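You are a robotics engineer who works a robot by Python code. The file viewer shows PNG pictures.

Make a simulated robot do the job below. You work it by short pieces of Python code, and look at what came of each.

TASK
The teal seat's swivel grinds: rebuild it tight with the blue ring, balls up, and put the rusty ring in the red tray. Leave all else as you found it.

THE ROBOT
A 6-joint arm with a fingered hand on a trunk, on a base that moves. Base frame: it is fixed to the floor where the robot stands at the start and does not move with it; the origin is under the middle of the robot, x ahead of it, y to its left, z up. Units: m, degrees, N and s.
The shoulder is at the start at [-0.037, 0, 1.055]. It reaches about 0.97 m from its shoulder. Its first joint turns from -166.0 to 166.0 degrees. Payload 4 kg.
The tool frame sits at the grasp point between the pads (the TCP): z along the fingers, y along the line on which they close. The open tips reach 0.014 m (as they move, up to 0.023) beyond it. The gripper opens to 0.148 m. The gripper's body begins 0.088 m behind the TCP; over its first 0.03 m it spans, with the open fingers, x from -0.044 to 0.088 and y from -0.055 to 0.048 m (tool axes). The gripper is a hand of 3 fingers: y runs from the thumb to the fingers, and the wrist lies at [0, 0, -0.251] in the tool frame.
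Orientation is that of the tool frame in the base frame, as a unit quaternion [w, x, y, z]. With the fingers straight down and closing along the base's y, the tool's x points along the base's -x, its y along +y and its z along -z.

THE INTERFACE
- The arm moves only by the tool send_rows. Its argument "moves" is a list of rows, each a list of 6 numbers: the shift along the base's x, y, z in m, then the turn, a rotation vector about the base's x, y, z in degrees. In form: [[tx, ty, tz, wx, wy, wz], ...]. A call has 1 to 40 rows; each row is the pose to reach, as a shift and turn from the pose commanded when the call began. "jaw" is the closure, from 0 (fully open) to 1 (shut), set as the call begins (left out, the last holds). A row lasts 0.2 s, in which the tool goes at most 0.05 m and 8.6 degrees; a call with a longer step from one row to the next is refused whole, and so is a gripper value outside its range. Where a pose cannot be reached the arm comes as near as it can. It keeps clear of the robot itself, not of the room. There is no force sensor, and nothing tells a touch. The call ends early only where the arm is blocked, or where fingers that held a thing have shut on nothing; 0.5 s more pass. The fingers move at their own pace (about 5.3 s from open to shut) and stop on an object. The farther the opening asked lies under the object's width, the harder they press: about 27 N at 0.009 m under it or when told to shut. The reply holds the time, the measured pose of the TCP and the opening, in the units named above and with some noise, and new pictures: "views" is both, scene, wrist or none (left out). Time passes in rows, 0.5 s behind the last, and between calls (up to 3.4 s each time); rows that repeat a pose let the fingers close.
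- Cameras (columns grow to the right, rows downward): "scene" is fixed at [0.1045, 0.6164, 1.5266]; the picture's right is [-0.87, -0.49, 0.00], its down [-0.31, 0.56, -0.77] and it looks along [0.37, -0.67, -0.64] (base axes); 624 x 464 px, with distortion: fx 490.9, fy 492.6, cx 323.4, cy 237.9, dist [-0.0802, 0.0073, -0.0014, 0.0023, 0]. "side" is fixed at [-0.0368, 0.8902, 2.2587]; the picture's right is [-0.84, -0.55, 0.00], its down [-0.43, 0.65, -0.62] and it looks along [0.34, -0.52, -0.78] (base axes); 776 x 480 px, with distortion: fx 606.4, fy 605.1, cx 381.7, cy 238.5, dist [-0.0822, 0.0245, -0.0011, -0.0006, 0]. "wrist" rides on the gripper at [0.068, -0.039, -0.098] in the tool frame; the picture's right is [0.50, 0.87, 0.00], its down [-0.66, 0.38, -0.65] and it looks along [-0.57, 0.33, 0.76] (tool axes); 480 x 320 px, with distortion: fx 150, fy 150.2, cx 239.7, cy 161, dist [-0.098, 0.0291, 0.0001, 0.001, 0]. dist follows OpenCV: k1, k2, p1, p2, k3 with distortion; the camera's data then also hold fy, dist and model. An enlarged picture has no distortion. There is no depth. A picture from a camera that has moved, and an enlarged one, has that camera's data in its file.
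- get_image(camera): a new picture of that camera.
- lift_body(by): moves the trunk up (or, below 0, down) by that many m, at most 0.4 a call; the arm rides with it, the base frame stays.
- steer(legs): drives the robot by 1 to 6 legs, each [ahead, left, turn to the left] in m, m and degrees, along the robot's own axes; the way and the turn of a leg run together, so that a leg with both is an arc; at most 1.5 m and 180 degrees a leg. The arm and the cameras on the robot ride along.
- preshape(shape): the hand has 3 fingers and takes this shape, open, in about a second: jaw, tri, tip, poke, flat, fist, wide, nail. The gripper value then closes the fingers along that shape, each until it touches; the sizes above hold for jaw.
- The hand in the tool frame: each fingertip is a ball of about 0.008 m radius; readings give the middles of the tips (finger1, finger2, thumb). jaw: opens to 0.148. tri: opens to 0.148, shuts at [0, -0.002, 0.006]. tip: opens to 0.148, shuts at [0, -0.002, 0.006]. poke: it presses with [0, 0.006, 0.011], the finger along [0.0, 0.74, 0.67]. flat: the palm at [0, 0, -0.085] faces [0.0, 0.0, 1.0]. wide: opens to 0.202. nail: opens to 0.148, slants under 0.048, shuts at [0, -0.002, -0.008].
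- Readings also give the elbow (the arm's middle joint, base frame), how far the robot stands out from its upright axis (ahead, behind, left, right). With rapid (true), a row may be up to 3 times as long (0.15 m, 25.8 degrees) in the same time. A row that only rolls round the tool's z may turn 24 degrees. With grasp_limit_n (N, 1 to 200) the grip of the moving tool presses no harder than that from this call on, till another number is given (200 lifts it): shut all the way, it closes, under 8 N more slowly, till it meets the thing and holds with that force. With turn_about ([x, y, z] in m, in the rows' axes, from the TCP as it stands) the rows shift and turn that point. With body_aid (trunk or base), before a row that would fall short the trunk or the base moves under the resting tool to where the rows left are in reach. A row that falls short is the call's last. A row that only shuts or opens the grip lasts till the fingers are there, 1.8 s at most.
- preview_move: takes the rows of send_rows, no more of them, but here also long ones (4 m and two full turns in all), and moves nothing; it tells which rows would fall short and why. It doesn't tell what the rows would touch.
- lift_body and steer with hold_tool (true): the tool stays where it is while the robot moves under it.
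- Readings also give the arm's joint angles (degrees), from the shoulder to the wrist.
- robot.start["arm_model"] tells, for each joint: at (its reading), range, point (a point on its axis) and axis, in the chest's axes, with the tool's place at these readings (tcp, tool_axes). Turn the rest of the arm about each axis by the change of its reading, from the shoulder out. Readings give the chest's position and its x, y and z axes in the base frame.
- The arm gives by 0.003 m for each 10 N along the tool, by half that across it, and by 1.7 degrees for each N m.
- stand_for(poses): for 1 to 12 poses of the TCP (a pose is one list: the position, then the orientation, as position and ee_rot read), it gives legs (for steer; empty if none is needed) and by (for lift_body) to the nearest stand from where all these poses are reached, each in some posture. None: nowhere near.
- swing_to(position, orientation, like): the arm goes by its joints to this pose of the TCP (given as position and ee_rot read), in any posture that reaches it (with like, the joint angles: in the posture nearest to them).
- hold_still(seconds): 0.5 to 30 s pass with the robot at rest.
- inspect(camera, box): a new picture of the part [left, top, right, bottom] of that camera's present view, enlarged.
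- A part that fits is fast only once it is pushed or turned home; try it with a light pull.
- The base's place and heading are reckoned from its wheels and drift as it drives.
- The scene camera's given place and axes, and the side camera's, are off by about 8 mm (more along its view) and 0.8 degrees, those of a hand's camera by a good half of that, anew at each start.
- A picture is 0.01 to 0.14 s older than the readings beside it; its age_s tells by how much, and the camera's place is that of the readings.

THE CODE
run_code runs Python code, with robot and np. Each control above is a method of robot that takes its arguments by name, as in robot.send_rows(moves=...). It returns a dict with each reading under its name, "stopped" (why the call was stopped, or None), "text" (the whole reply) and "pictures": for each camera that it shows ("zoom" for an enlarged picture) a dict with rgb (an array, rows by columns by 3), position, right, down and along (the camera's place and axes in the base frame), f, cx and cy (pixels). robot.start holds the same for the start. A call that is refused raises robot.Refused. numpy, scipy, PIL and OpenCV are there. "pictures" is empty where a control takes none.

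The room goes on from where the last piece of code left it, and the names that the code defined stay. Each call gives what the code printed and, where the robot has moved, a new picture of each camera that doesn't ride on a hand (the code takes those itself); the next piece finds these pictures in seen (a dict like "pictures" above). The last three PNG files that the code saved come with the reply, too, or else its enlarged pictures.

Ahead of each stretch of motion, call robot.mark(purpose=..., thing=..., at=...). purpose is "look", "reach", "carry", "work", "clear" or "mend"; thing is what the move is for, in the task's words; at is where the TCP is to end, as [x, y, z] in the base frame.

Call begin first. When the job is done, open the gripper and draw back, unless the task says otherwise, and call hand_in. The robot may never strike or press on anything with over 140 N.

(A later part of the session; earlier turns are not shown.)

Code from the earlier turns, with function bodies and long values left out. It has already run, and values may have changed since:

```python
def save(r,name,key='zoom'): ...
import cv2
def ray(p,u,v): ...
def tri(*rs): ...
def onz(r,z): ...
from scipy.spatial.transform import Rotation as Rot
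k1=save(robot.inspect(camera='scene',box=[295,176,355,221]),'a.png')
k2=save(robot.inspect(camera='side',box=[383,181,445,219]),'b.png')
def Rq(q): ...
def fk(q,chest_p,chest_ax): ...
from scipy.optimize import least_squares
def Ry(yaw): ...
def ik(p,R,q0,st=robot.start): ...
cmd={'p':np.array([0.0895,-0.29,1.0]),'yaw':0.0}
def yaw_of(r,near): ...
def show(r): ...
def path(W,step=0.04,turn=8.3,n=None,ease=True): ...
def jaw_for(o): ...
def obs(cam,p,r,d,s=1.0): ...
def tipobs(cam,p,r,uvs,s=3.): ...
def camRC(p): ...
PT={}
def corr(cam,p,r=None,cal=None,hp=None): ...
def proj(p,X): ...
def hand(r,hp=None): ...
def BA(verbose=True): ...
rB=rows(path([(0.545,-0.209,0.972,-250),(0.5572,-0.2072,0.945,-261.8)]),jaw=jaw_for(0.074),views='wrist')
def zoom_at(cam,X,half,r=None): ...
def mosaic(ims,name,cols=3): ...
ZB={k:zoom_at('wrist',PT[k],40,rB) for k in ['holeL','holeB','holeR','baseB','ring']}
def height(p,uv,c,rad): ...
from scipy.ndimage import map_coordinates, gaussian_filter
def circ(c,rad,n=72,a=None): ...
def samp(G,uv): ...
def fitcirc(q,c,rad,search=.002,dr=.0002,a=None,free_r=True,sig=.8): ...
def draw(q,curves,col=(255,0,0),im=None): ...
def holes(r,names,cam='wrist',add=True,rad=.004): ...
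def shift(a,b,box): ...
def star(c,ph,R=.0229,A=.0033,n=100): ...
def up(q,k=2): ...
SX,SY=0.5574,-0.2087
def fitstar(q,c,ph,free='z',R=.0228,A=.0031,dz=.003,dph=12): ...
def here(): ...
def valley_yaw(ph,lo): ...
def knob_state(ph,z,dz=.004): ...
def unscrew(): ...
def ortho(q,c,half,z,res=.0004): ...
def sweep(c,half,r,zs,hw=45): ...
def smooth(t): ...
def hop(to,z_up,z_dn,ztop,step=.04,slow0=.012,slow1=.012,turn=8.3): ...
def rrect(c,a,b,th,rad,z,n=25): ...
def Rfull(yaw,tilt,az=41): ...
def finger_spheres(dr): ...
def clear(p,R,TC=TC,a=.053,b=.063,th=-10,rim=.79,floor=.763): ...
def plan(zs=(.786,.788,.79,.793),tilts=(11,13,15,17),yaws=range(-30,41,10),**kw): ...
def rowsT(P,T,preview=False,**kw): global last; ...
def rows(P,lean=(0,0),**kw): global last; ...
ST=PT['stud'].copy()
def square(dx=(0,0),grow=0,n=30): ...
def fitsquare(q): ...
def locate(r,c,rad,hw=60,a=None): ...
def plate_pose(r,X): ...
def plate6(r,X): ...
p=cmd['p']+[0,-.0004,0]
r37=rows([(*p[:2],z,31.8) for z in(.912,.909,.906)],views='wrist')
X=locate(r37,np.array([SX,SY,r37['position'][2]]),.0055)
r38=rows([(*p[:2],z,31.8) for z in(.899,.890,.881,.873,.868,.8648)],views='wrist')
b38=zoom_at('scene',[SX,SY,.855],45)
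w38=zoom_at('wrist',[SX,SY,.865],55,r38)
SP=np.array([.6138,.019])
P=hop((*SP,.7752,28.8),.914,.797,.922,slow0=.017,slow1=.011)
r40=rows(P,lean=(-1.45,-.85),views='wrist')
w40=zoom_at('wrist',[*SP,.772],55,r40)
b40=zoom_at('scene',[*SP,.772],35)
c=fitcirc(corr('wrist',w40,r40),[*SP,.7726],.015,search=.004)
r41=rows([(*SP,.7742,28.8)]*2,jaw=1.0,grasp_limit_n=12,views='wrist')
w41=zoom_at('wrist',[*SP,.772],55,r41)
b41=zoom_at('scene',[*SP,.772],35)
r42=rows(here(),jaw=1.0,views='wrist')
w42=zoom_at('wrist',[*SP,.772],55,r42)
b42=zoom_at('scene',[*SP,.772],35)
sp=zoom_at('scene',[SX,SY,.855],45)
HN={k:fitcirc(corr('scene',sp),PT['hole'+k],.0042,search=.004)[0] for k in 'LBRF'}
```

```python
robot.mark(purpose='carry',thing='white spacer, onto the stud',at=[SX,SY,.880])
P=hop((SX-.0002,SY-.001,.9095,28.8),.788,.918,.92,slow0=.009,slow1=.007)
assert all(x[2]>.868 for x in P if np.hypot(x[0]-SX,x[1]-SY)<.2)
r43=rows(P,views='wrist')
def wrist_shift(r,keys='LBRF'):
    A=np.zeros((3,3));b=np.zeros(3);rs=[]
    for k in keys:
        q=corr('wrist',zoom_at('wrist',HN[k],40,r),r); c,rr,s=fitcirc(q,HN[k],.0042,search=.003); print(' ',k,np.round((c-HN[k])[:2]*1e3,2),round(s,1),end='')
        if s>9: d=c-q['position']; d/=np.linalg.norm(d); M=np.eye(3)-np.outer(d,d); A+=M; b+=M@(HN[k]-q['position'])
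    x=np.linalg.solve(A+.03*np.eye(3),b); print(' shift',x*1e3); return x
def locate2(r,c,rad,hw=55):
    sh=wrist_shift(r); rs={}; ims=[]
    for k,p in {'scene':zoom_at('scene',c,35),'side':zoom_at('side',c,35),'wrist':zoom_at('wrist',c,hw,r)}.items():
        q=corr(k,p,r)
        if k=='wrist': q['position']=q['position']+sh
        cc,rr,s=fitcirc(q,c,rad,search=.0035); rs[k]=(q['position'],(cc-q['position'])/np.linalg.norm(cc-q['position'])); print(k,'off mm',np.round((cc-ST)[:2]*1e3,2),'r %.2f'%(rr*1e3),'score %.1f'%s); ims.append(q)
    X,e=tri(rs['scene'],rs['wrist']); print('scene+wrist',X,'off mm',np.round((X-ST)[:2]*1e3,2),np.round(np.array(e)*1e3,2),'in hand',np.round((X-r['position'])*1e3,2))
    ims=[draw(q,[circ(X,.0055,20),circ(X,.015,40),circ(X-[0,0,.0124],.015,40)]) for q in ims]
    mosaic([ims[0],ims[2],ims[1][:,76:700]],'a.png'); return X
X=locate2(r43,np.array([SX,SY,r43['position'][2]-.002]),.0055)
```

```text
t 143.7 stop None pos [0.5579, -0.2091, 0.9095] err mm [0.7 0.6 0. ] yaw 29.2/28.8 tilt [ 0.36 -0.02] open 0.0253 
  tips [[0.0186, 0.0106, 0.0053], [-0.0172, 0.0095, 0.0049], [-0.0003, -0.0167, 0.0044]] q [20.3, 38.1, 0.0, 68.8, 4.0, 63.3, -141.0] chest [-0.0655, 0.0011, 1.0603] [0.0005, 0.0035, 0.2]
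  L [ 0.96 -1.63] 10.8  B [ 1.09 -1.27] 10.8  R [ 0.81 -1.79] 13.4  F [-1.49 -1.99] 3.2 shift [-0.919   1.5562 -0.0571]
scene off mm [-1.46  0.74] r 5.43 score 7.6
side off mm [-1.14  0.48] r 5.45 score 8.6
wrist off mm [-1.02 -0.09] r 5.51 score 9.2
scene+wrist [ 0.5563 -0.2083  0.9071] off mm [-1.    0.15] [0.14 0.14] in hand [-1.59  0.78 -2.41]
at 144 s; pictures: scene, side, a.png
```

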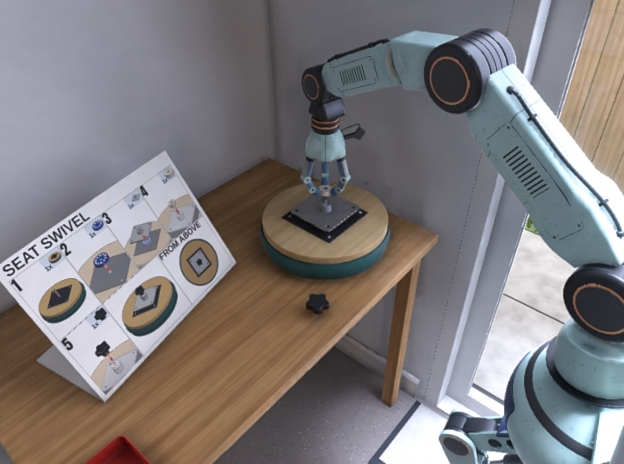

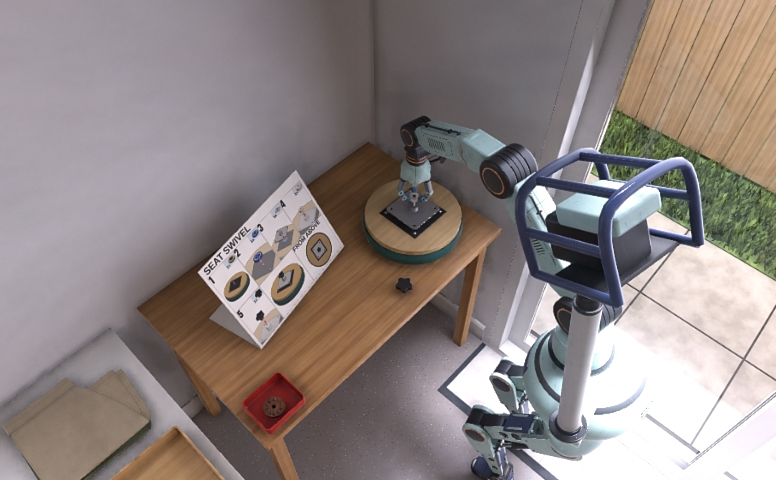

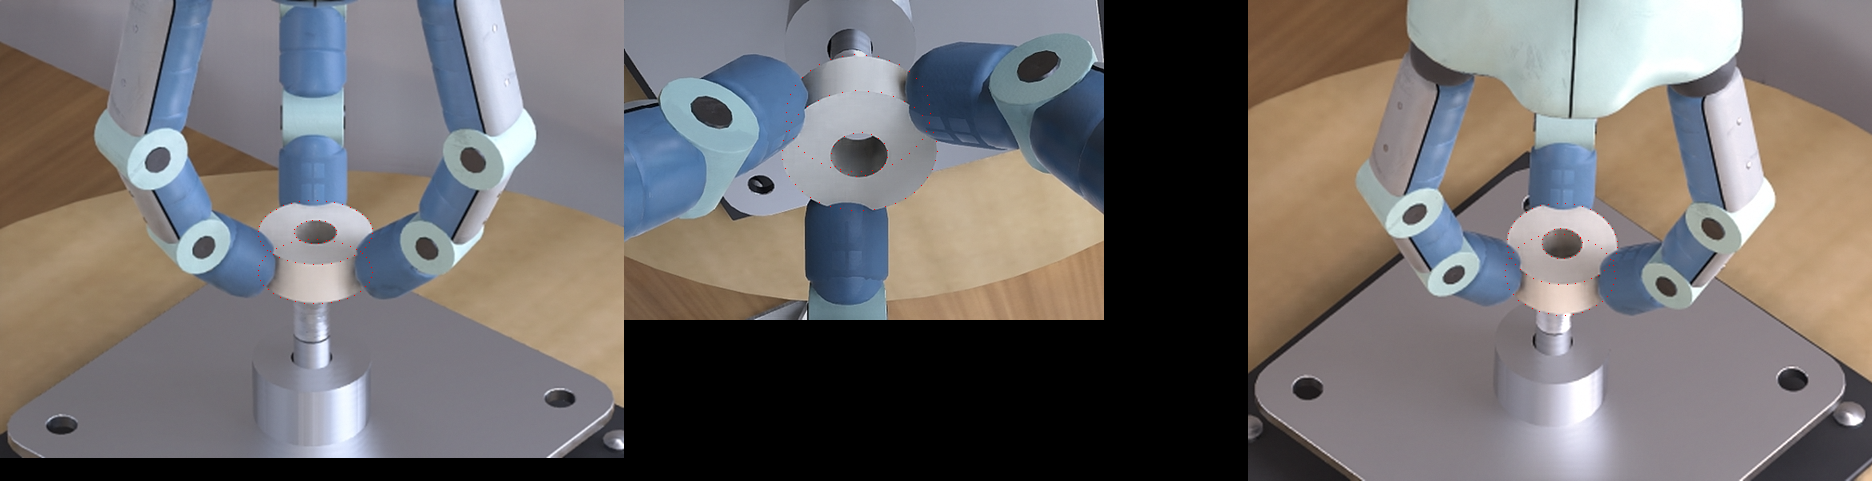

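```python
p=cmd['p']+[.001,-.0002,0]
r44=rows([(*p[:2],z,28.8) for z in(.908,.906,.903,.900)],views='wrist')
X=locate2(r44,np.array([SX,SY,r44['position'][2]-.0024]),.0055)
assert X[2]<.8995
r45=rows([(*p[:2],z,28.8) for z in(.893,.885,.880)],views='wrist')
X=locate2(r45,np.array([SX,SY,.878]),.015)
```

```text
t 144.9 stop None pos [0.5584, -0.2094, 0.8987] err mm [ 0.2  0.5 -1.3] yaw 29.1/28.8 tilt [ 0.36 -0.02] open 0.0255 
  tips [[0.0191, 0.0093, 0.0061], [-0.0172, 0.0095, 0.0049], [-0.0003, -0.0167, 0.0044]] q [20.2, 38.8, 0.0, 69.0, 4.0, 62.4, -140.9] chest [-0.0656, 0.0011, 1.0603] [0.0005, 0.0035, 0.2]
  L [-1.48 -3.21] 11.2  B [-1.18 -1.79] 11.7  R [-0.53 -2.28] 13.9  F [-2.93 -0.69] 2.1 shift [0.5511 1.8929 1.4172]
scene off mm [ 0.98 -1.83] r 5.47 score 7.8
side off mm [ 0.61 -0.71] r 5.47 score 7.8
wrist off mm [0.92 1.34] r 5.63 score 9.7
scene+wrist [ 0.5574 -0.2084  0.8979] off mm [0.1  0.11] [0.19 0.19] in hand [-0.99  1.04 -0.83]
t 145.8 stop None pos [0.5571, -0.2096, 0.8801] err mm [-1.1  0.3  0.1] yaw 29.1/28.8 tilt [ 0.36 -0.02] open 0.0255 
  tips [[0.0191, 0.0093, 0.0061], [-0.0172, 0.0095, 0.0049], [-0.0003, -0.0167, 0.0044]] q [20.2, 40.1, 0.0, 70.0, 4.1, 60.1, -141.0] chest [-0.0656, 0.0011, 1.0603] [0.0005, 0.0035, 0.2]
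  L [0.05 0.29] 10.7  B [0.12 0.93] 12.4  R [0.15 0.47] 13.2  F [3.12 2.59] 2.7 shift [-0.2212 -0.6845  0.2791]
scene off mm [-0.6  -0.48] r 14.94 score 4.6
side off mm [-0.49 -0.27] r 14.94 score 4.9
wrist off mm [-0.44 -0.04] r 15.01 score 4.8
scene+wrist [ 0.5567 -0.2087  0.8782] off mm [-0.64 -0.24] [0.1 0.1] in hand [-0.42  0.89 -1.88]
at 146 s; pictures: scene, side, a.png
```

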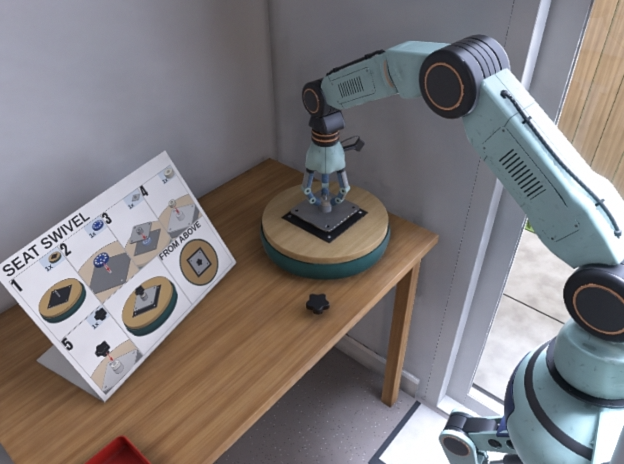

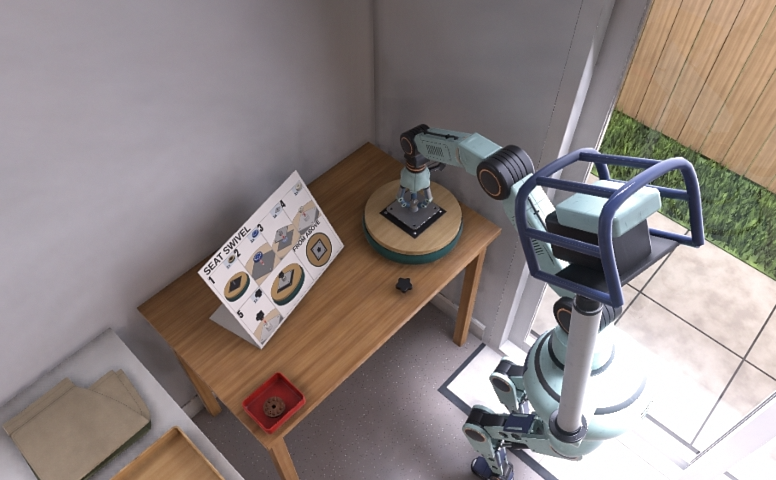

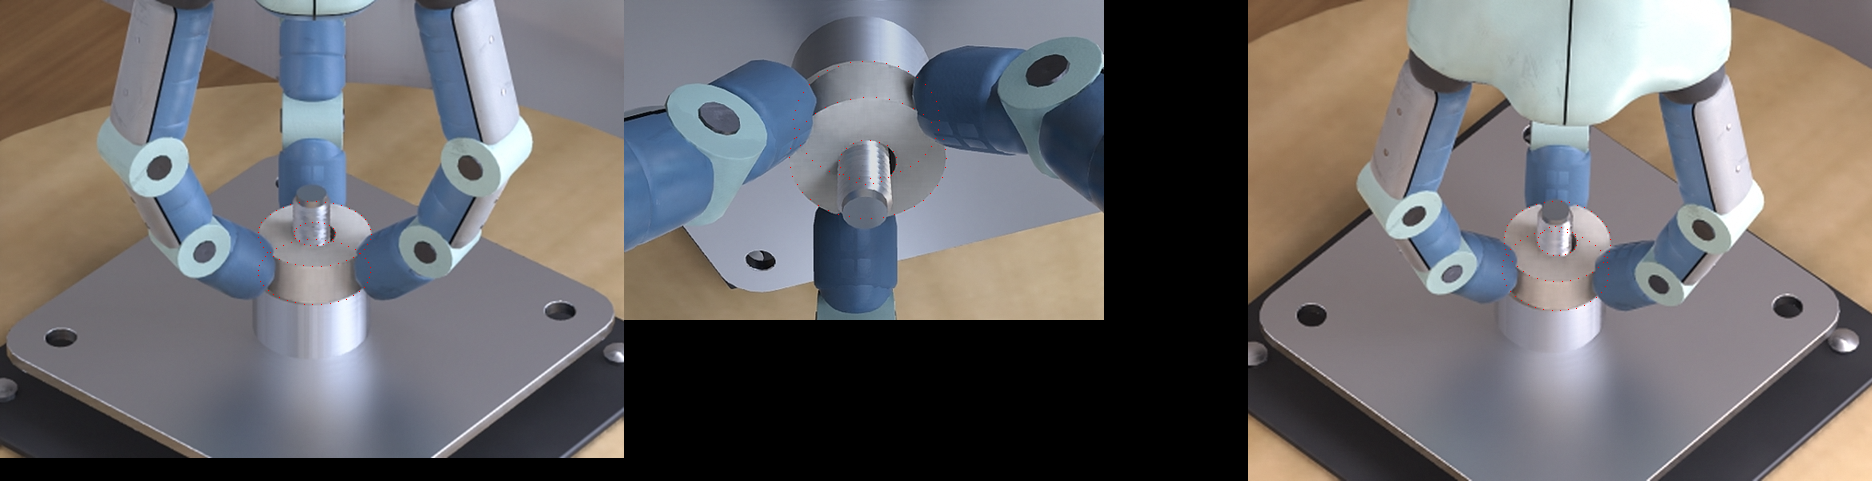

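```python
robot.mark(purpose='clear',thing='white spacer',at=[SX,SY,.914])
r46=rows(here(),jaw=jaw_for(.042))
KP=np.array([.4531,.0115])
robot.mark(purpose='reach',thing='star knob',at=[*KP,.7868])
P=hop((*KP,.7868,28.9),.912,.812,.922,slow0=.017,slow1=.013)
assert all(x[2]>.868 for x in P if .01<np.hypot(x[0]-SX,x[1]-SY)<.2)
r47=rows(P,jaw=jaw_for(.068),lean=(0,.2),views='wrist')
w47=zoom_at('wrist',[*KP,.787],55,r47); b47=zoom_at('scene',[*KP,.78],40)
c=fitstar(corr('wrist',w47,r47),[*KP,.7877],47,free='xy'); print(c,fitstar(corr('scene',b47),[*KP,.7877],47,free='xy'))
assert np.abs(c[0][:2]-r47['position'][:2]).max()<.003
r48=rows(here(),jaw=1.0,grasp_limit_n=18,views='wrist')
w48=zoom_at('wrist',[*KP,.787],55,r48); b48=zoom_at('scene',[*KP,.78],40)
print(fitstar(corr('wrist',w48,r48),[*KP,.7877],47,free='xy'),fitstar(corr('scene',b48),[*KP,.7877],47,free='xy'))
mosaic([b47,w47,b48,w48],'a.png',2)
```

```text
t 146.8 stop None pos [0.5571, -0.2097, 0.8797] err mm [-1.1  0.2 -0.3] yaw 29.1/28.8 tilt [ 0.36 -0.02] open 0.0435 
  tips [[0.0261, 0.0146, 0.0058], [-0.0251, 0.0146, 0.0058], [0.0005, -0.0291, 0.0055]] q [20.2, 40.1, 0.0, 70.0, 4.1, 60.1, -141.0] chest [-0.0656, 0.0011, 1.0603] [0.0005, 0.0035, 0.2]
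t 149.7 stop None pos [0.4533, 0.0126, 0.7864] err mm [ 0.2  1.1 -0.4] yaw 29.2/28.9 tilt [-0.06  0.22] open 0.0677 
  tips [[0.0365, 0.021, 0.0049], [-0.0362, 0.0212, 0.006], [0.0004, -0.0421, 0.0057]] q [-1.3, 31.3, 0.0, 106.8, -0.4, 31.8, -117.5] chest [-0.0655, 0.0011, 1.0603] [0.0005, 0.0035, 0.2]
(array([0.4546, 0.0108, 0.7877]), np.float64(46.400186610693865), np.float64(8.252516206106737)) (array([0.4531, 0.0115, 0.7877]), np.float64(47.48570674507797), np.float64(7.351373387464138))
t 151.4 stop None pos [0.4532, 0.0125, 0.7866] err mm [ 0.1  1.  -0.2] yaw 29.2/28.9 tilt [-0.03  0.11] open 0.0411 
  tips [[0.024, 0.0157, 0.0047], [-0.0244, 0.0145, 0.0046], [0.0002, -0.0251, 0.0047]] q [-1.3, 31.3, 0.0, 106.9, -0.4, 31.7, -117.5] chest [-0.0655, 0.0011, 1.0603] [0.0005, 0.0035, 0.2]
(array([0.4554, 0.01  , 0.7877]), np.float64(50.245087389385404), np.float64(9.35524130231561)) (array([0.4539, 0.0086, 0.7877]), np.float64(50.59367070743819), np.float64(7.14144441082408))
at 151 s; pictures: scene, side, a.png
```

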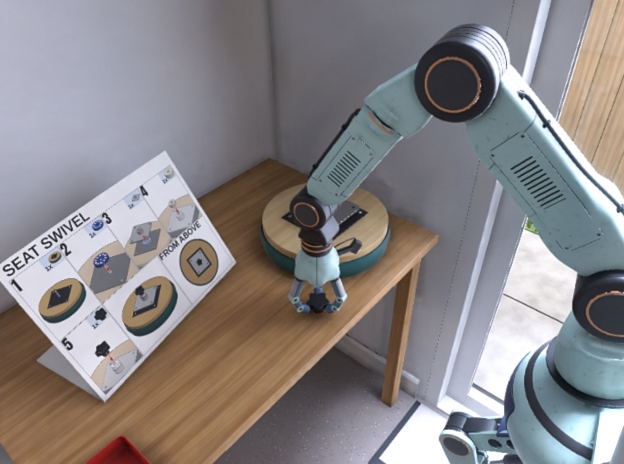

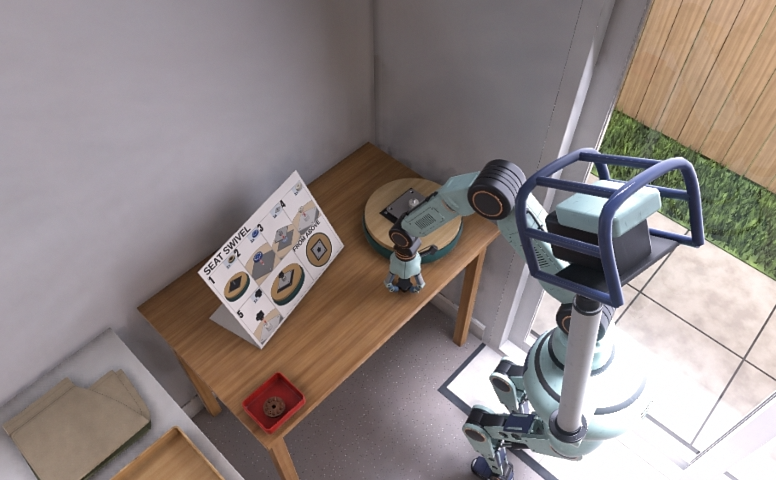

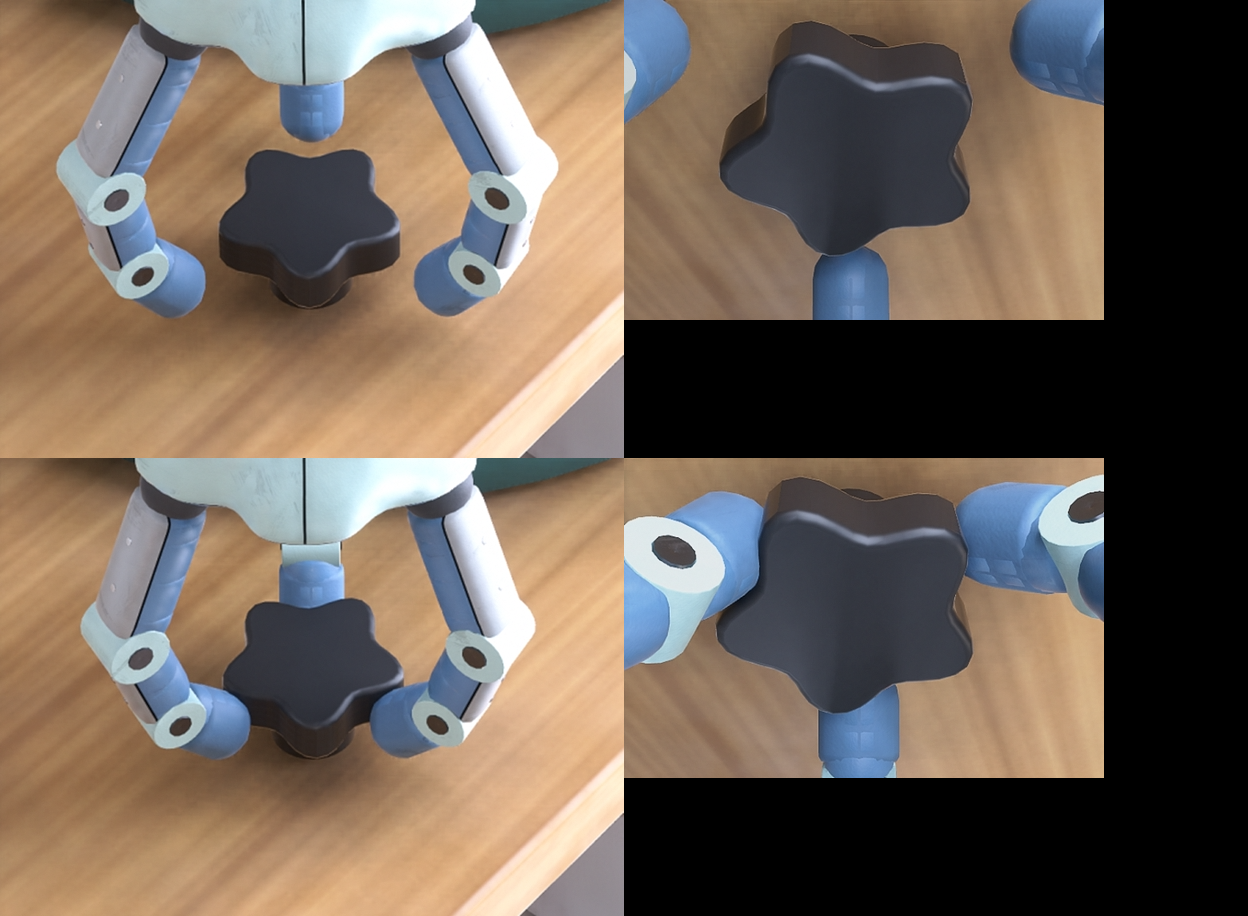

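```python
robot.mark(purpose='carry',thing='star knob, onto the stud',at=[SX,SY,.911])
P=hop((SX-.0015,SY+.0003,.9215,55),.80,.93,.93,slow0=.01,slow1=.007)
assert all(x[2]>.872 for x in P if np.hypot(x[0]-SX,x[1]-SY)<.21)
r49=rows(P,views='wrist')
from scipy.ndimage import binary_dilation,binary_opening,label,binary_fill_holes
SHP=np.array([.0228,.0031,0.,.0015,.0128,.0116,.0275])
def ksdf(Q,s):
    R,A,A2,rd,th,rn,H=s; r=np.hypot(Q[...,0],Q[...,1]); a=np.arctan2(Q[...,1],Q[...,0])
    Rr=R+A*np.cos(5*a)+A2*np.cos(10*a); dR=-5*A*np.sin(5*a)-10*A2*np.sin(10*a); d2=(r-Rr)/np.sqrt(1+(dR/Rr)**2)
    z=Q[...,2]; rr=np.where(z>-th/2,rd,.0003); u=d2+rr; v=np.abs(z+th/2)-th/2+rr
    d=np.hypot(np.maximum(u,0),np.maximum(v,0))+np.minimum(np.maximum(u,v),0)-rr
    u=r-rn; v=np.abs(z+H/2)-H/2; return np.minimum(d,np.hypot(np.maximum(u,0),np.maximum(v,0))+np.minimum(np.maximum(u,v),0))
def kedges(q,c):
    I=gaussian_filter(q['rgb'].astype(float),(.7,.7,0)); u0,v0=proj(q,c)[0]; g=I.mean(2); ref=np.median(g[int(v0)-8:int(v0)+8,int(u0)-8:int(u0)+8])
    blue=(I[...,2]-I[...,0]>.24*I[...,2]+4)|((I[...,1]-I[...,0]>12))
    dark=(g<ref+22)&~blue; lab,_=label(binary_opening(dark,iterations=3)); m=binary_fill_holes(lab==lab[int(v0),int(u0)])
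    cs=max(cv2.findContours(m.astype(np.uint8),cv2.RETR_EXTERNAL,cv2.CHAIN_APPROX_NONE)[0],key=len)[::2,0].astype(float)
    ms=gaussian_filter(m.astype(float),2.5); gy,gx=np.gradient(ms); n=-np.c_[gx[cs[:,1].astype(int),cs[:,0].astype(int)],gy[cs[:,1].astype(int),cs[:,0].astype(int)]]; n/=np.linalg.norm(n,axis=1,keepdims=True)+1e-9
    ts=np.arange(-3,4.01,.25); V=np.array([samp(I,cs+t*n).mean(1) for t in ts]); D=gaussian_filter(np.gradient(V,axis=0),(2,0)); e=cs+ts[D.argmax(0)][:,None]*n
    bd=binary_dilation(binary_opening(blue,iterations=2),iterations=5); H,W=g.shape
    ok=~bd[cs[:,1].astype(int),cs[:,0].astype(int)]&(V[-1]-V[0]>25)&(cs[:,0]>4)&(cs[:,1]>4)&(cs[:,0]<W-5)&(cs[:,1]<H-5)
    return e[ok]
def kres(q,e,c,R,s):
    d=np.outer((e[:,0]-q['cx'])/q['f'],q['right'])+np.outer((e[:,1]-q['cy'])/q['f'],q['down'])+q['along']; d/=np.linalg.norm(d,axis=1,keepdims=True)
    o=(q['position']-c)@R; d=d@R; t0=-(d@(o+[0,0,.01])); T=t0[:,None]+np.linspace(-.035,.035,48); v=ksdf(o+d[:,None]*T[...,None],s)
    t1=T[np.arange(len(T)),v.argmin(1)]; T=t1[:,None]+np.linspace(-.0015,.0015,31); return ksdf(o+d[:,None]*T[...,None],s).min(1)
def kfit(qs,c,ph,shape=False,name='b.png'):
    global SHP
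    c=np.array(c,float); E=[kedges(q,c) for q in qs]
    def un(x): return c+x[:3]*1e-3,(Rot.from_rotvec([x[3],x[4],0],degrees=True)*Rot.from_euler('z',ph+x[5],degrees=True)).as_matrix(),SHP+(np.r_[x[6:],0]*1e-3 if shape else 0)
    def f(x):
        cc,R,s=un(x); return np.concatenate([kres(q,e,cc,R,s)/.0002 for q,e in zip(qs,E)]+([x[3:5]*100,x[6:]] if shape else []))
    x=np.zeros(12 if shape else 6)
    for fs in(5,1): s=least_squares(f,x,loss='cauchy',f_scale=fs,jac=lambda x:np.array([(f(x+.03*v)-f(x-.03*v))/.06 for v in np.eye(len(x))]).T,max_nfev=25); x=s.x
    cc,R,sh=un(x)
    if shape: SHP=sh; print('shape',SHP*1e3)
    B=cc+R@[0,0,-SHP[6]]; print('top',cc,'tilt',np.round(x[3:5],2),'phase %.1f'%(ph+x[5]),'top off',np.round((cc-ST)[:2]*1e3,2),'bottom off',np.round((B-ST)*1e3,2),'med res mm %.2f'%(np.median(np.abs(s.fun))*.2),[len(e) for e in E])
    ims=[]
    for q,e in zip(qs,E):
        im=q['rgb'].copy(); rr=kres(q,e,cc,R,sh)
        for (u,v),w in zip(e,rr): im[int(round(v)),int(round(u))]=(0,255,0) if abs(w)<.0003 else (255,0,0)
        ims.append(im[:,76:700] if im.shape[1]>700 else im)
    mosaic(ims,name); return cc,B,x[3:5],ph+x[5]
kfit([corr('scene',k1),corr('side',k2),corr('wrist',ZB['knob'],rB)],[SX,SY,.9058],43.4,True,'a.png')
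def knob6(r,c,ph):
    sh=wrist_shift(r); qw=corr('wrist',zoom_at('wrist',np.array(c)-[0,0,.004],60,r),r); qw['position']=qw['position']+sh
    return kfit([corr('scene',zoom_at('scene',np.array(c)-[0,0,.01],30)),corr('side',zoom_at('side',c,30)),qw],c,ph)
kc,kb,kt,kp=knob6(r49,[SX,SY,.9228],76.5)
```

```text
t 154.6 stop None pos [0.5555, -0.2074, 0.9212] err mm [-0.4  1.  -0.3] yaw 55.0/55.0 tilt [-0.3  -0.16] open 0.0408 
  tips [[0.0246, 0.0138, 0.0055], [-0.0254, 0.0142, 0.0055], [0.0004, -0.0262, 0.0051]] q [20.2, 37.2, 0.0, 68.2, 3.5, 65.2, -166.3] chest [-0.0654, 0.0011, 1.0603] [0.0005, 0.0035, 0.2]
shape [22.1311  3.4043  0.0702 -0.3449 11.8984 12.1632 27.5   ]
top [ 0.5574 -0.2082  0.906 ] tilt [-0.45 -0.  ] phase 43.2 top off [0.06 0.28] bottom off [  0.06   0.06 -12.58] med res mm 0.11 [368, 282, 360]
  L [3.59 1.24] 2.8  B [ 1.54 -0.03] 12.1  R [ 1.17 -0.65] 13.0  F [ 1.35 -1.23] 10.4 shift [-1.2856  0.3897  0.5086]
top [ 0.5573 -0.2095  0.9244] tilt [-0.48  0.76] phase 75.7 top off [-0.   -0.99] bottom off [-0.37 -1.22  5.88] med res mm 0.17 [163, 169, 200]
at 155 s; pictures: scene, side, a.png, b.png
```

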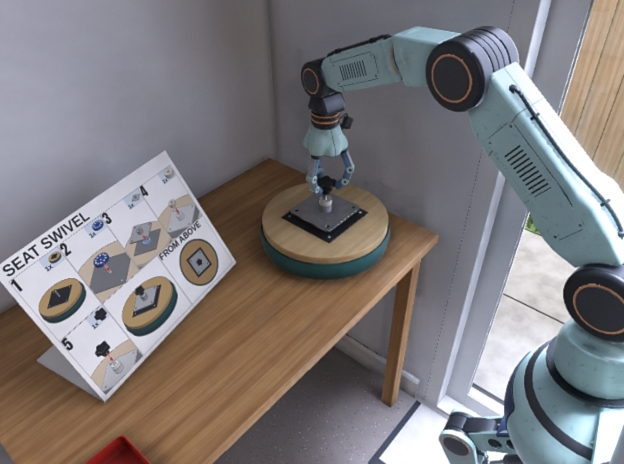

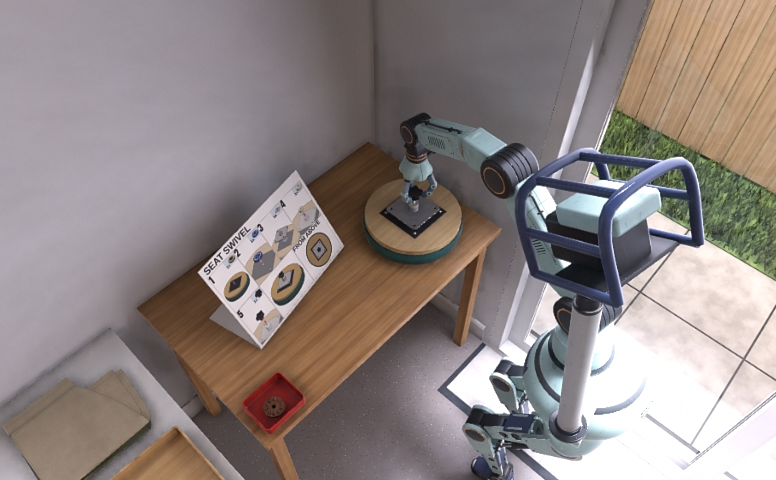

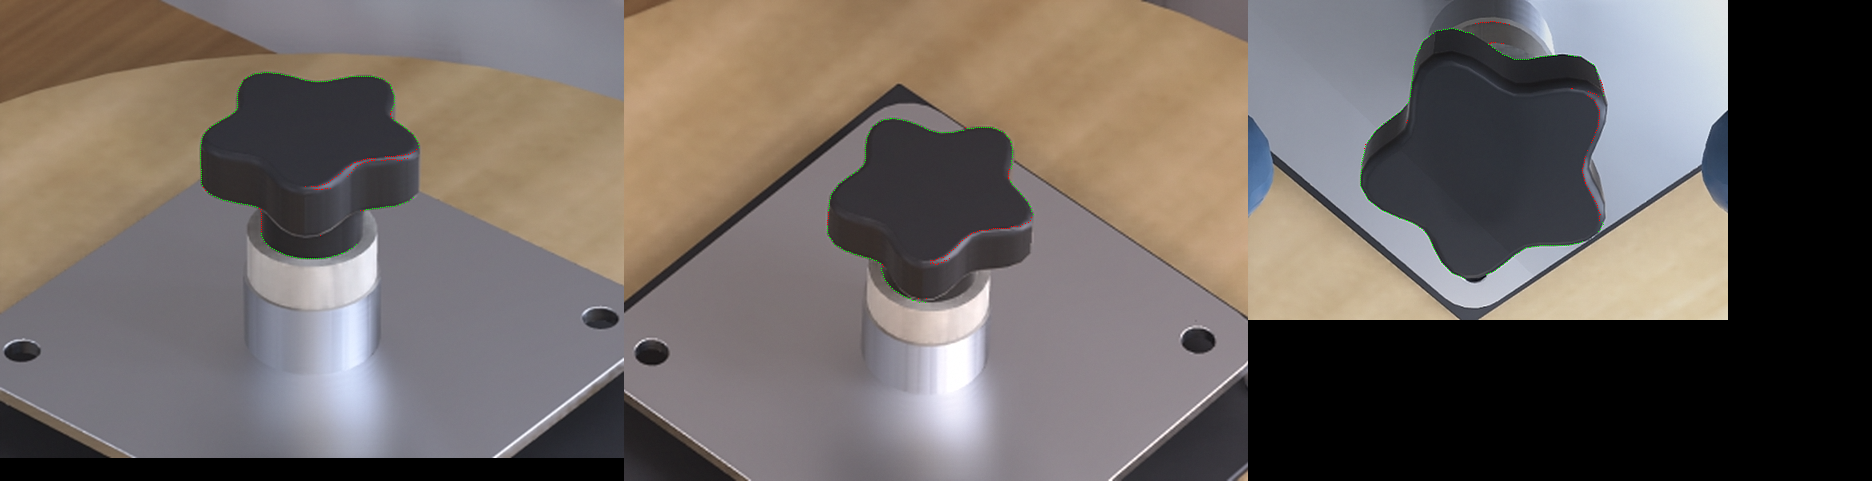

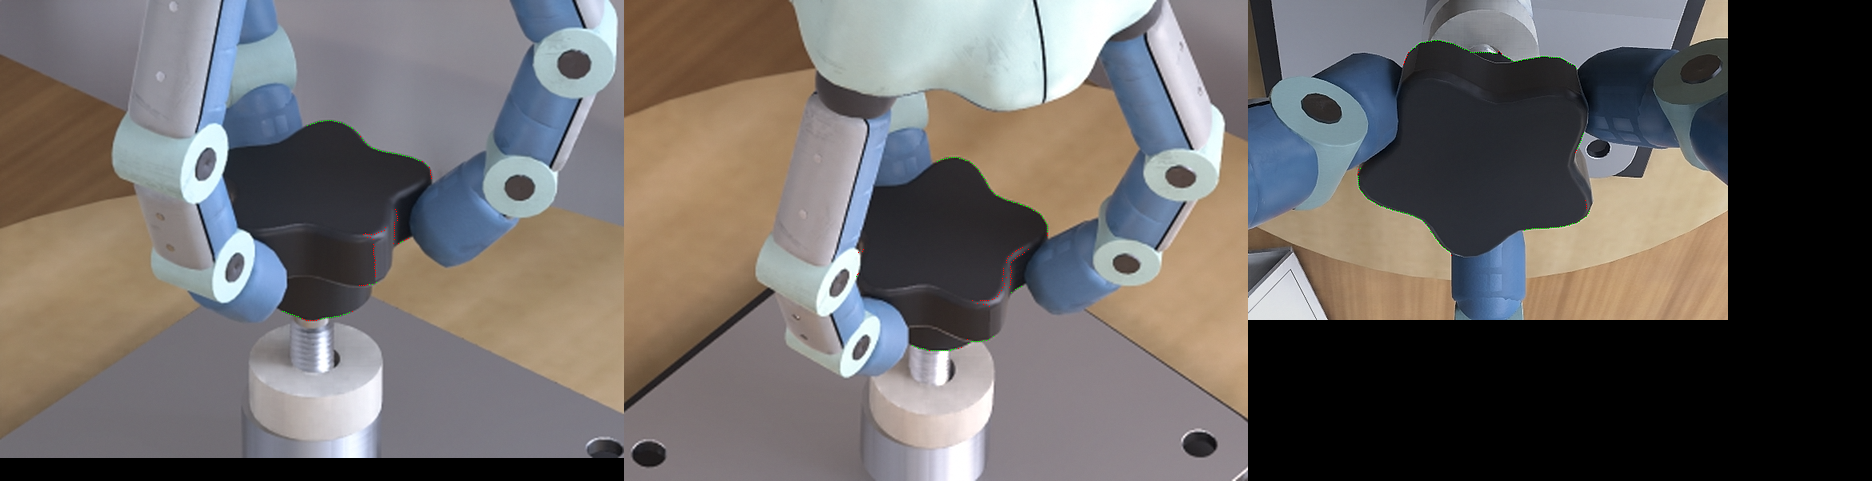

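```python
p=cmd['p']+[.0002,.001,0]
r50=rows([(*p[:2],z,55) for z in(.919,.9168)],views='wrist')
kc,kb,kt,kp=knob6(r50,[SX,SY,.9195],75.7)
assert np.linalg.norm((kb-ST)[:2])<.0011
p=cmd['p']-np.r_[(kb-ST)[:2]*.7,0]
r51=rows([(*p[:2],z,55) for z in(.9145,.912,.9095,.9078)],views='wrist')
kc,kb,kt,kp=knob6(r51,[SX,SY,.912],75.7)
```

```text
t 155.5 stop None pos [0.5571, -0.2061, 0.9173] err mm [1.  1.3 0.5] yaw 55.0/55.0 tilt [-0.25 -0.26] open 0.0408 
  tips [[0.0246, 0.0138, 0.0055], [-0.0254, 0.0142, 0.0055], [0.0004, -0.0262, 0.0051]] q [20.0, 37.5, 0.0, 68.5, 3.5, 64.6, -166.2] chest [-0.0655, 0.0011, 1.0603] [0.0005, 0.0035, 0.2]
  L [ 1.41 -1.25] 2.9  B [-0.24  0.2 ] 11.9  R [-0.43 -0.19] 13.3  F [-0.18 -0.71] 11.4 shift [0.3301 0.0108 0.4859]
top [ 0.5581 -0.2087  0.9198] tilt [-0.26  0.77] phase 75.6 top off [ 0.76 -0.27] bottom off [ 0.39 -0.4   1.29] med res mm 0.15 [162, 162, 194]
t 156.5 stop None pos [0.5551, -0.2059, 0.9092] err mm [-0.7  1.2  1.4] yaw 55.0/55.0 tilt [-0.25 -0.26] open 0.0407 
  tips [[0.0246, 0.0138, 0.0055], [-0.0254, 0.0142, 0.0055], [0.0004, -0.0262, 0.0051]] q [20.0, 38.0, 0.0, 69.0, 3.6, 63.6, -166.3] chest [-0.0658, 0.0014, 1.0603] [0.0005, 0.0035, 0.2]
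  L [-0.74  1.9 ] 2.6  B [-0.26  0.43] 12.2  R [-0.03  0.15] 13.4  F [ 0.3  -0.64] 11.1 shift [ 0.0713 -0.386   0.9198]
top [ 0.5578 -0.2083  0.912 ] tilt [-0.02  0.21] phase 75.9 top off [0.45 0.21] bottom off [ 0.35  0.2  -6.58] med res mm 0.13 [163, 174, 197]
at 157 s; pictures: scene, side, b.png
```

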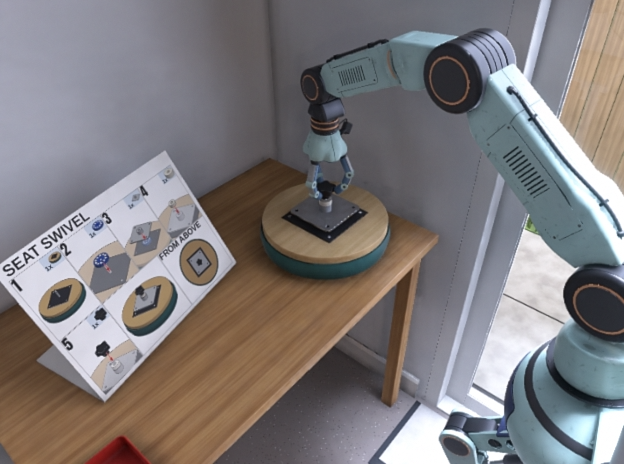

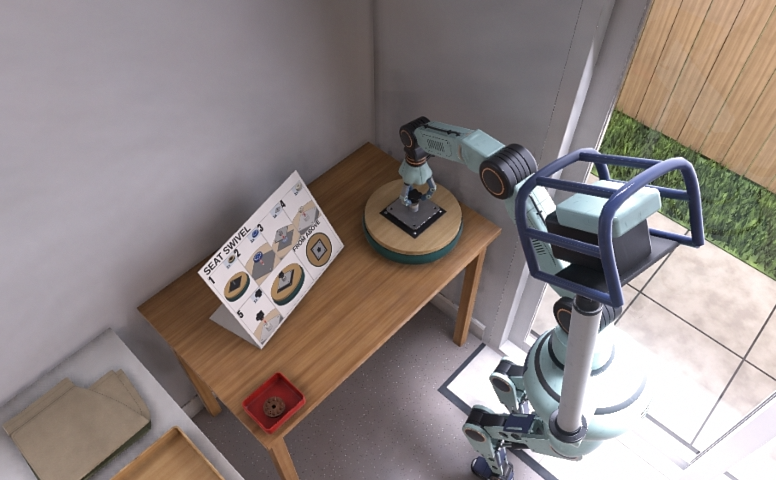

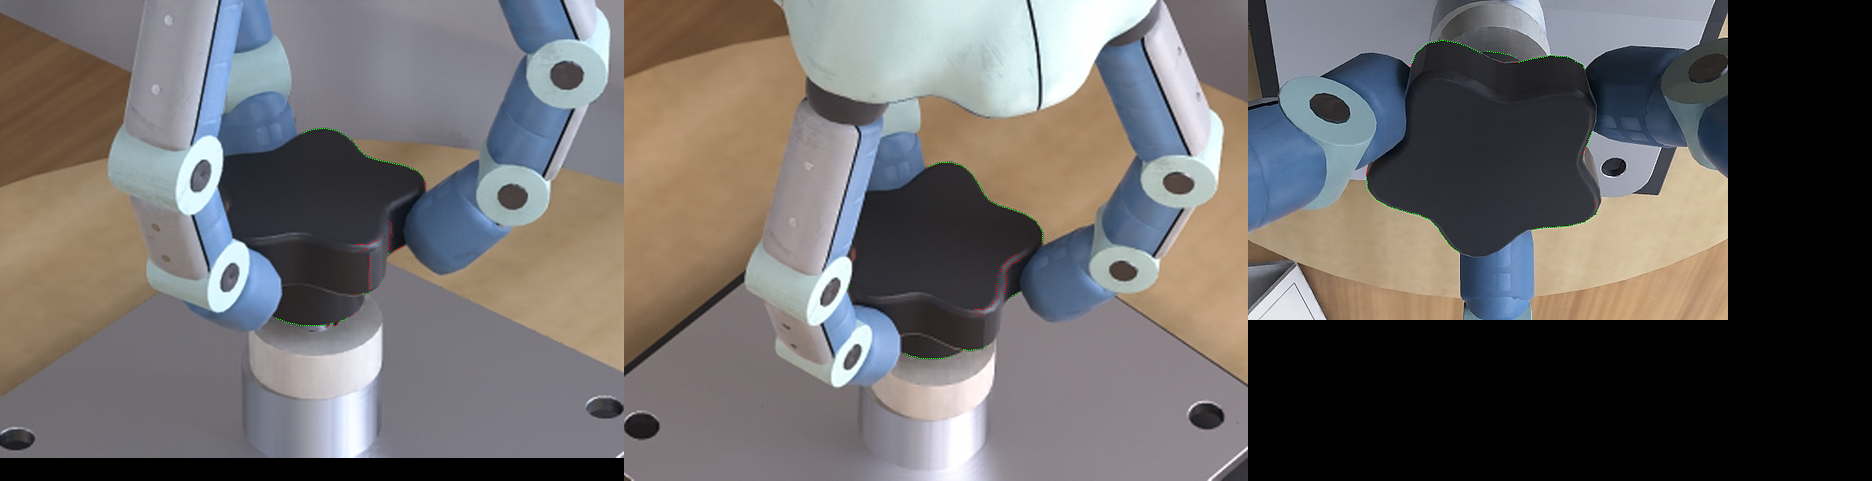

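```python
robot.mark(purpose='work',thing='screw the star knob tight',at=[SX,SY,.906])
p0=cmd['p'].copy(); off=np.array([.0019,-.0019]); P=path([(*p0[:2],p0[2]-.002,-279)],turn=15)
for x in P:
    a=np.radians(x[3]-55); x[:2]=p0[:2]+off-np.array([[np.cos(a),-np.sin(a)],[np.sin(a),np.cos(a)]])@off
r52=rows(P,views='wrist')
kc,kb,kt,kp=knob6(r52,[SX,SY,.9108],75.9-334)
```

```text
t 161.7 stop None pos [0.555, -0.2078, 0.9068] err mm [-0.2  0.3  1. ] yaw -279.1/-279.0 tilt [0.1  0.24] open 0.0418 
  tips [[0.0246, 0.0138, 0.0055], [-0.0254, 0.0142, 0.0055], [0.0004, -0.0262, 0.0051]] q [20.4, 38.0, 0.0, 69.4, 4.4, 63.1, 167.0] chest [-0.0665, -0.0, 1.0605] [0.0005, 0.0035, 0.2]
  L [ 1.45 -0.01] 11.2  B [0.16 0.25] 12.3  R [-0.02  0.83] 12.9  F [2.8  0.57] 1.3 shift [-0.628  -0.1936 -0.5284]
top [ 0.557  -0.2037  0.903 ] tilt [13.04  8.93] phase -253.0 top off [-0.28  4.8 ] bottom off [ -4.51  10.98 -14.46] med res mm 1.79 [0, 178, 199]
at 162 s; pictures: scene, side, b.png
```

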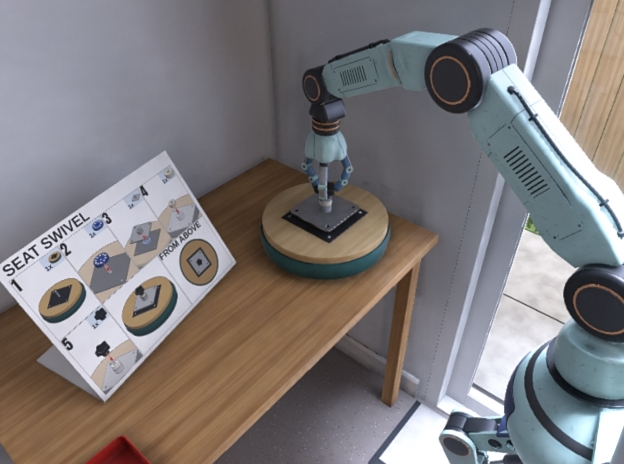

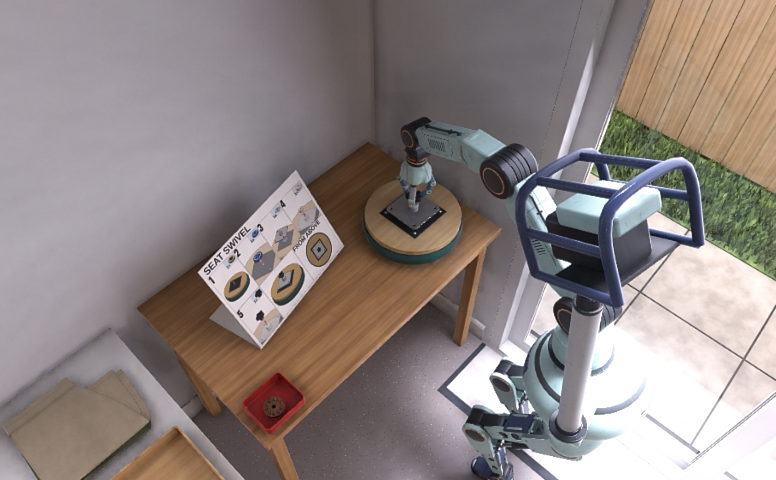

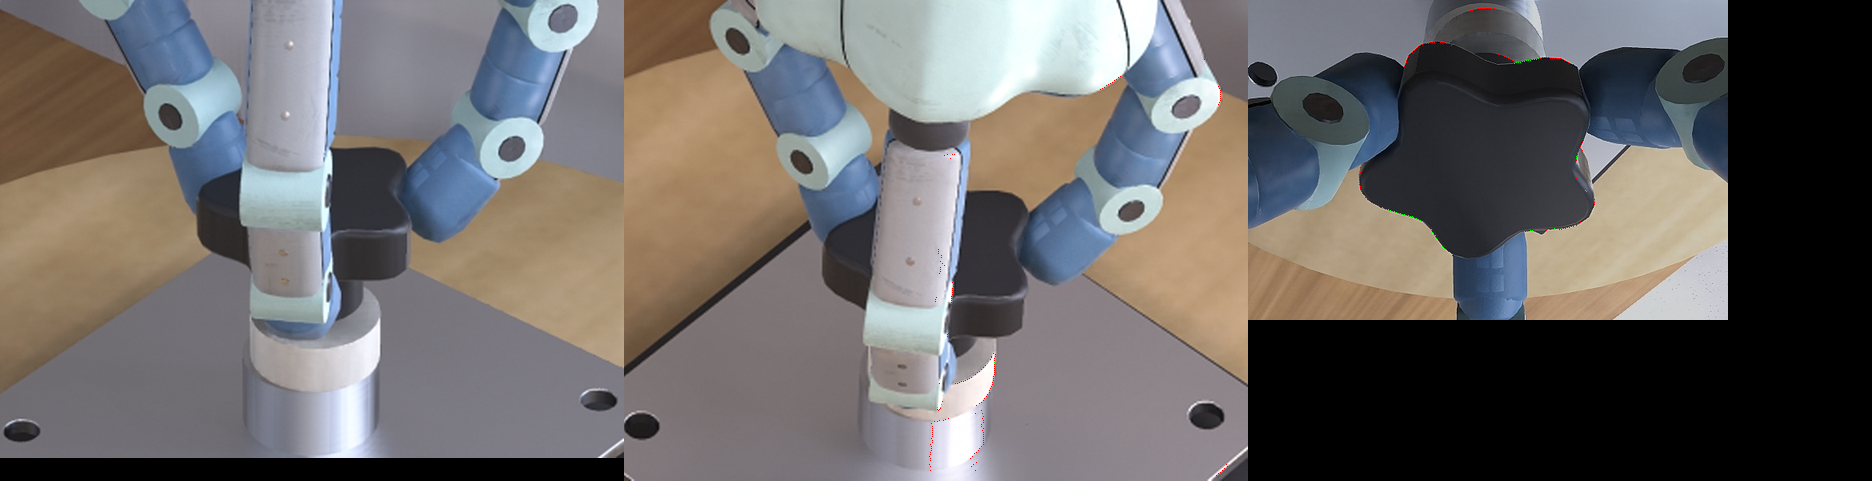

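```python
CX,CY=.5573,-.2091
def wphase(r,z,ph,dph=12):
    q=corr('wrist',zoom_at('wrist',[SX,SY,z],55,r),r); c,f,s=fitstar(q,[SX,SY,z],ph,dph=dph); print('wrist knob',c,round(f,1),round(s,1)); return f
ph=wphase(r52,.9103,75.9-334)
def top_yaw(ph,hi=58): y=(ph+36+90)%24; return y+24*np.floor((hi-y)/24)
def rewind(ph,z,hi=58):
    y=top_yaw(ph,hi); robot.mark(purpose='work',thing='screw the star knob tight',at=[CX,CY,z-.0025])
    rows(here(),jaw=jaw_for(.066))
    r=rows(path([(CX,CY,z-.0012,y)],turn=22),views='wrist'); return knob6(r,[SX,SY,z],ph)
kc,kb,kt,kp=rewind(ph,.9107)
```

```text
wrist knob [ 0.5582 -0.2084  0.9105] -257.4 10.2
t 162.8 stop None pos [0.5552, -0.2081, 0.9057] err mm [ 0.   0.  -0.1] yaw -278.9/-279.0 tilt [0.1  0.24] open 0.0668 
  tips [[0.0359, 0.0198, 0.0057], [-0.0361, 0.0202, 0.0066], [0.0004, -0.0416, 0.0062]] q [20.4, 38.2, 0.0, 69.3, 4.2, 63.1, 166.9] chest [-0.066, -0.0004, 1.0605] [0.0005, 0.0035, 0.2]
t 166.6 stop None pos [0.5575, -0.2091, 0.9091] err mm [ 0.2  0.  -0.4] yaw 36.7/36.6 tilt [-0.29  0.15] open 0.0668 
  tips [[0.0359, 0.0198, 0.0057], [-0.0361, 0.0202, 0.0066], [0.0004, -0.0416, 0.0062]] q [20.3, 38.4, 0.0, 68.2, 3.9, 64.2, -148.4] chest [-0.066, -0.0004, 1.0605] [0.0005, 0.0035, 0.2]
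  L [-0.13 -0.68] 8.1  B [-0.07  0.08] 11.8  R [-0.06 -0.26] 13.0  F [ 0.13 -0.79] 11.2 shift [-0.0288  0.0629  0.5988]
top [ 0.5578 -0.2083  0.9106] tilt [ 0.22 -0.19] phase -258.4 top off [0.44 0.15] bottom off [ 0.54  0.25 -7.94] med res mm 0.17 [310, 389, 346]
at 167 s; pictures: scene, side, b.png
```

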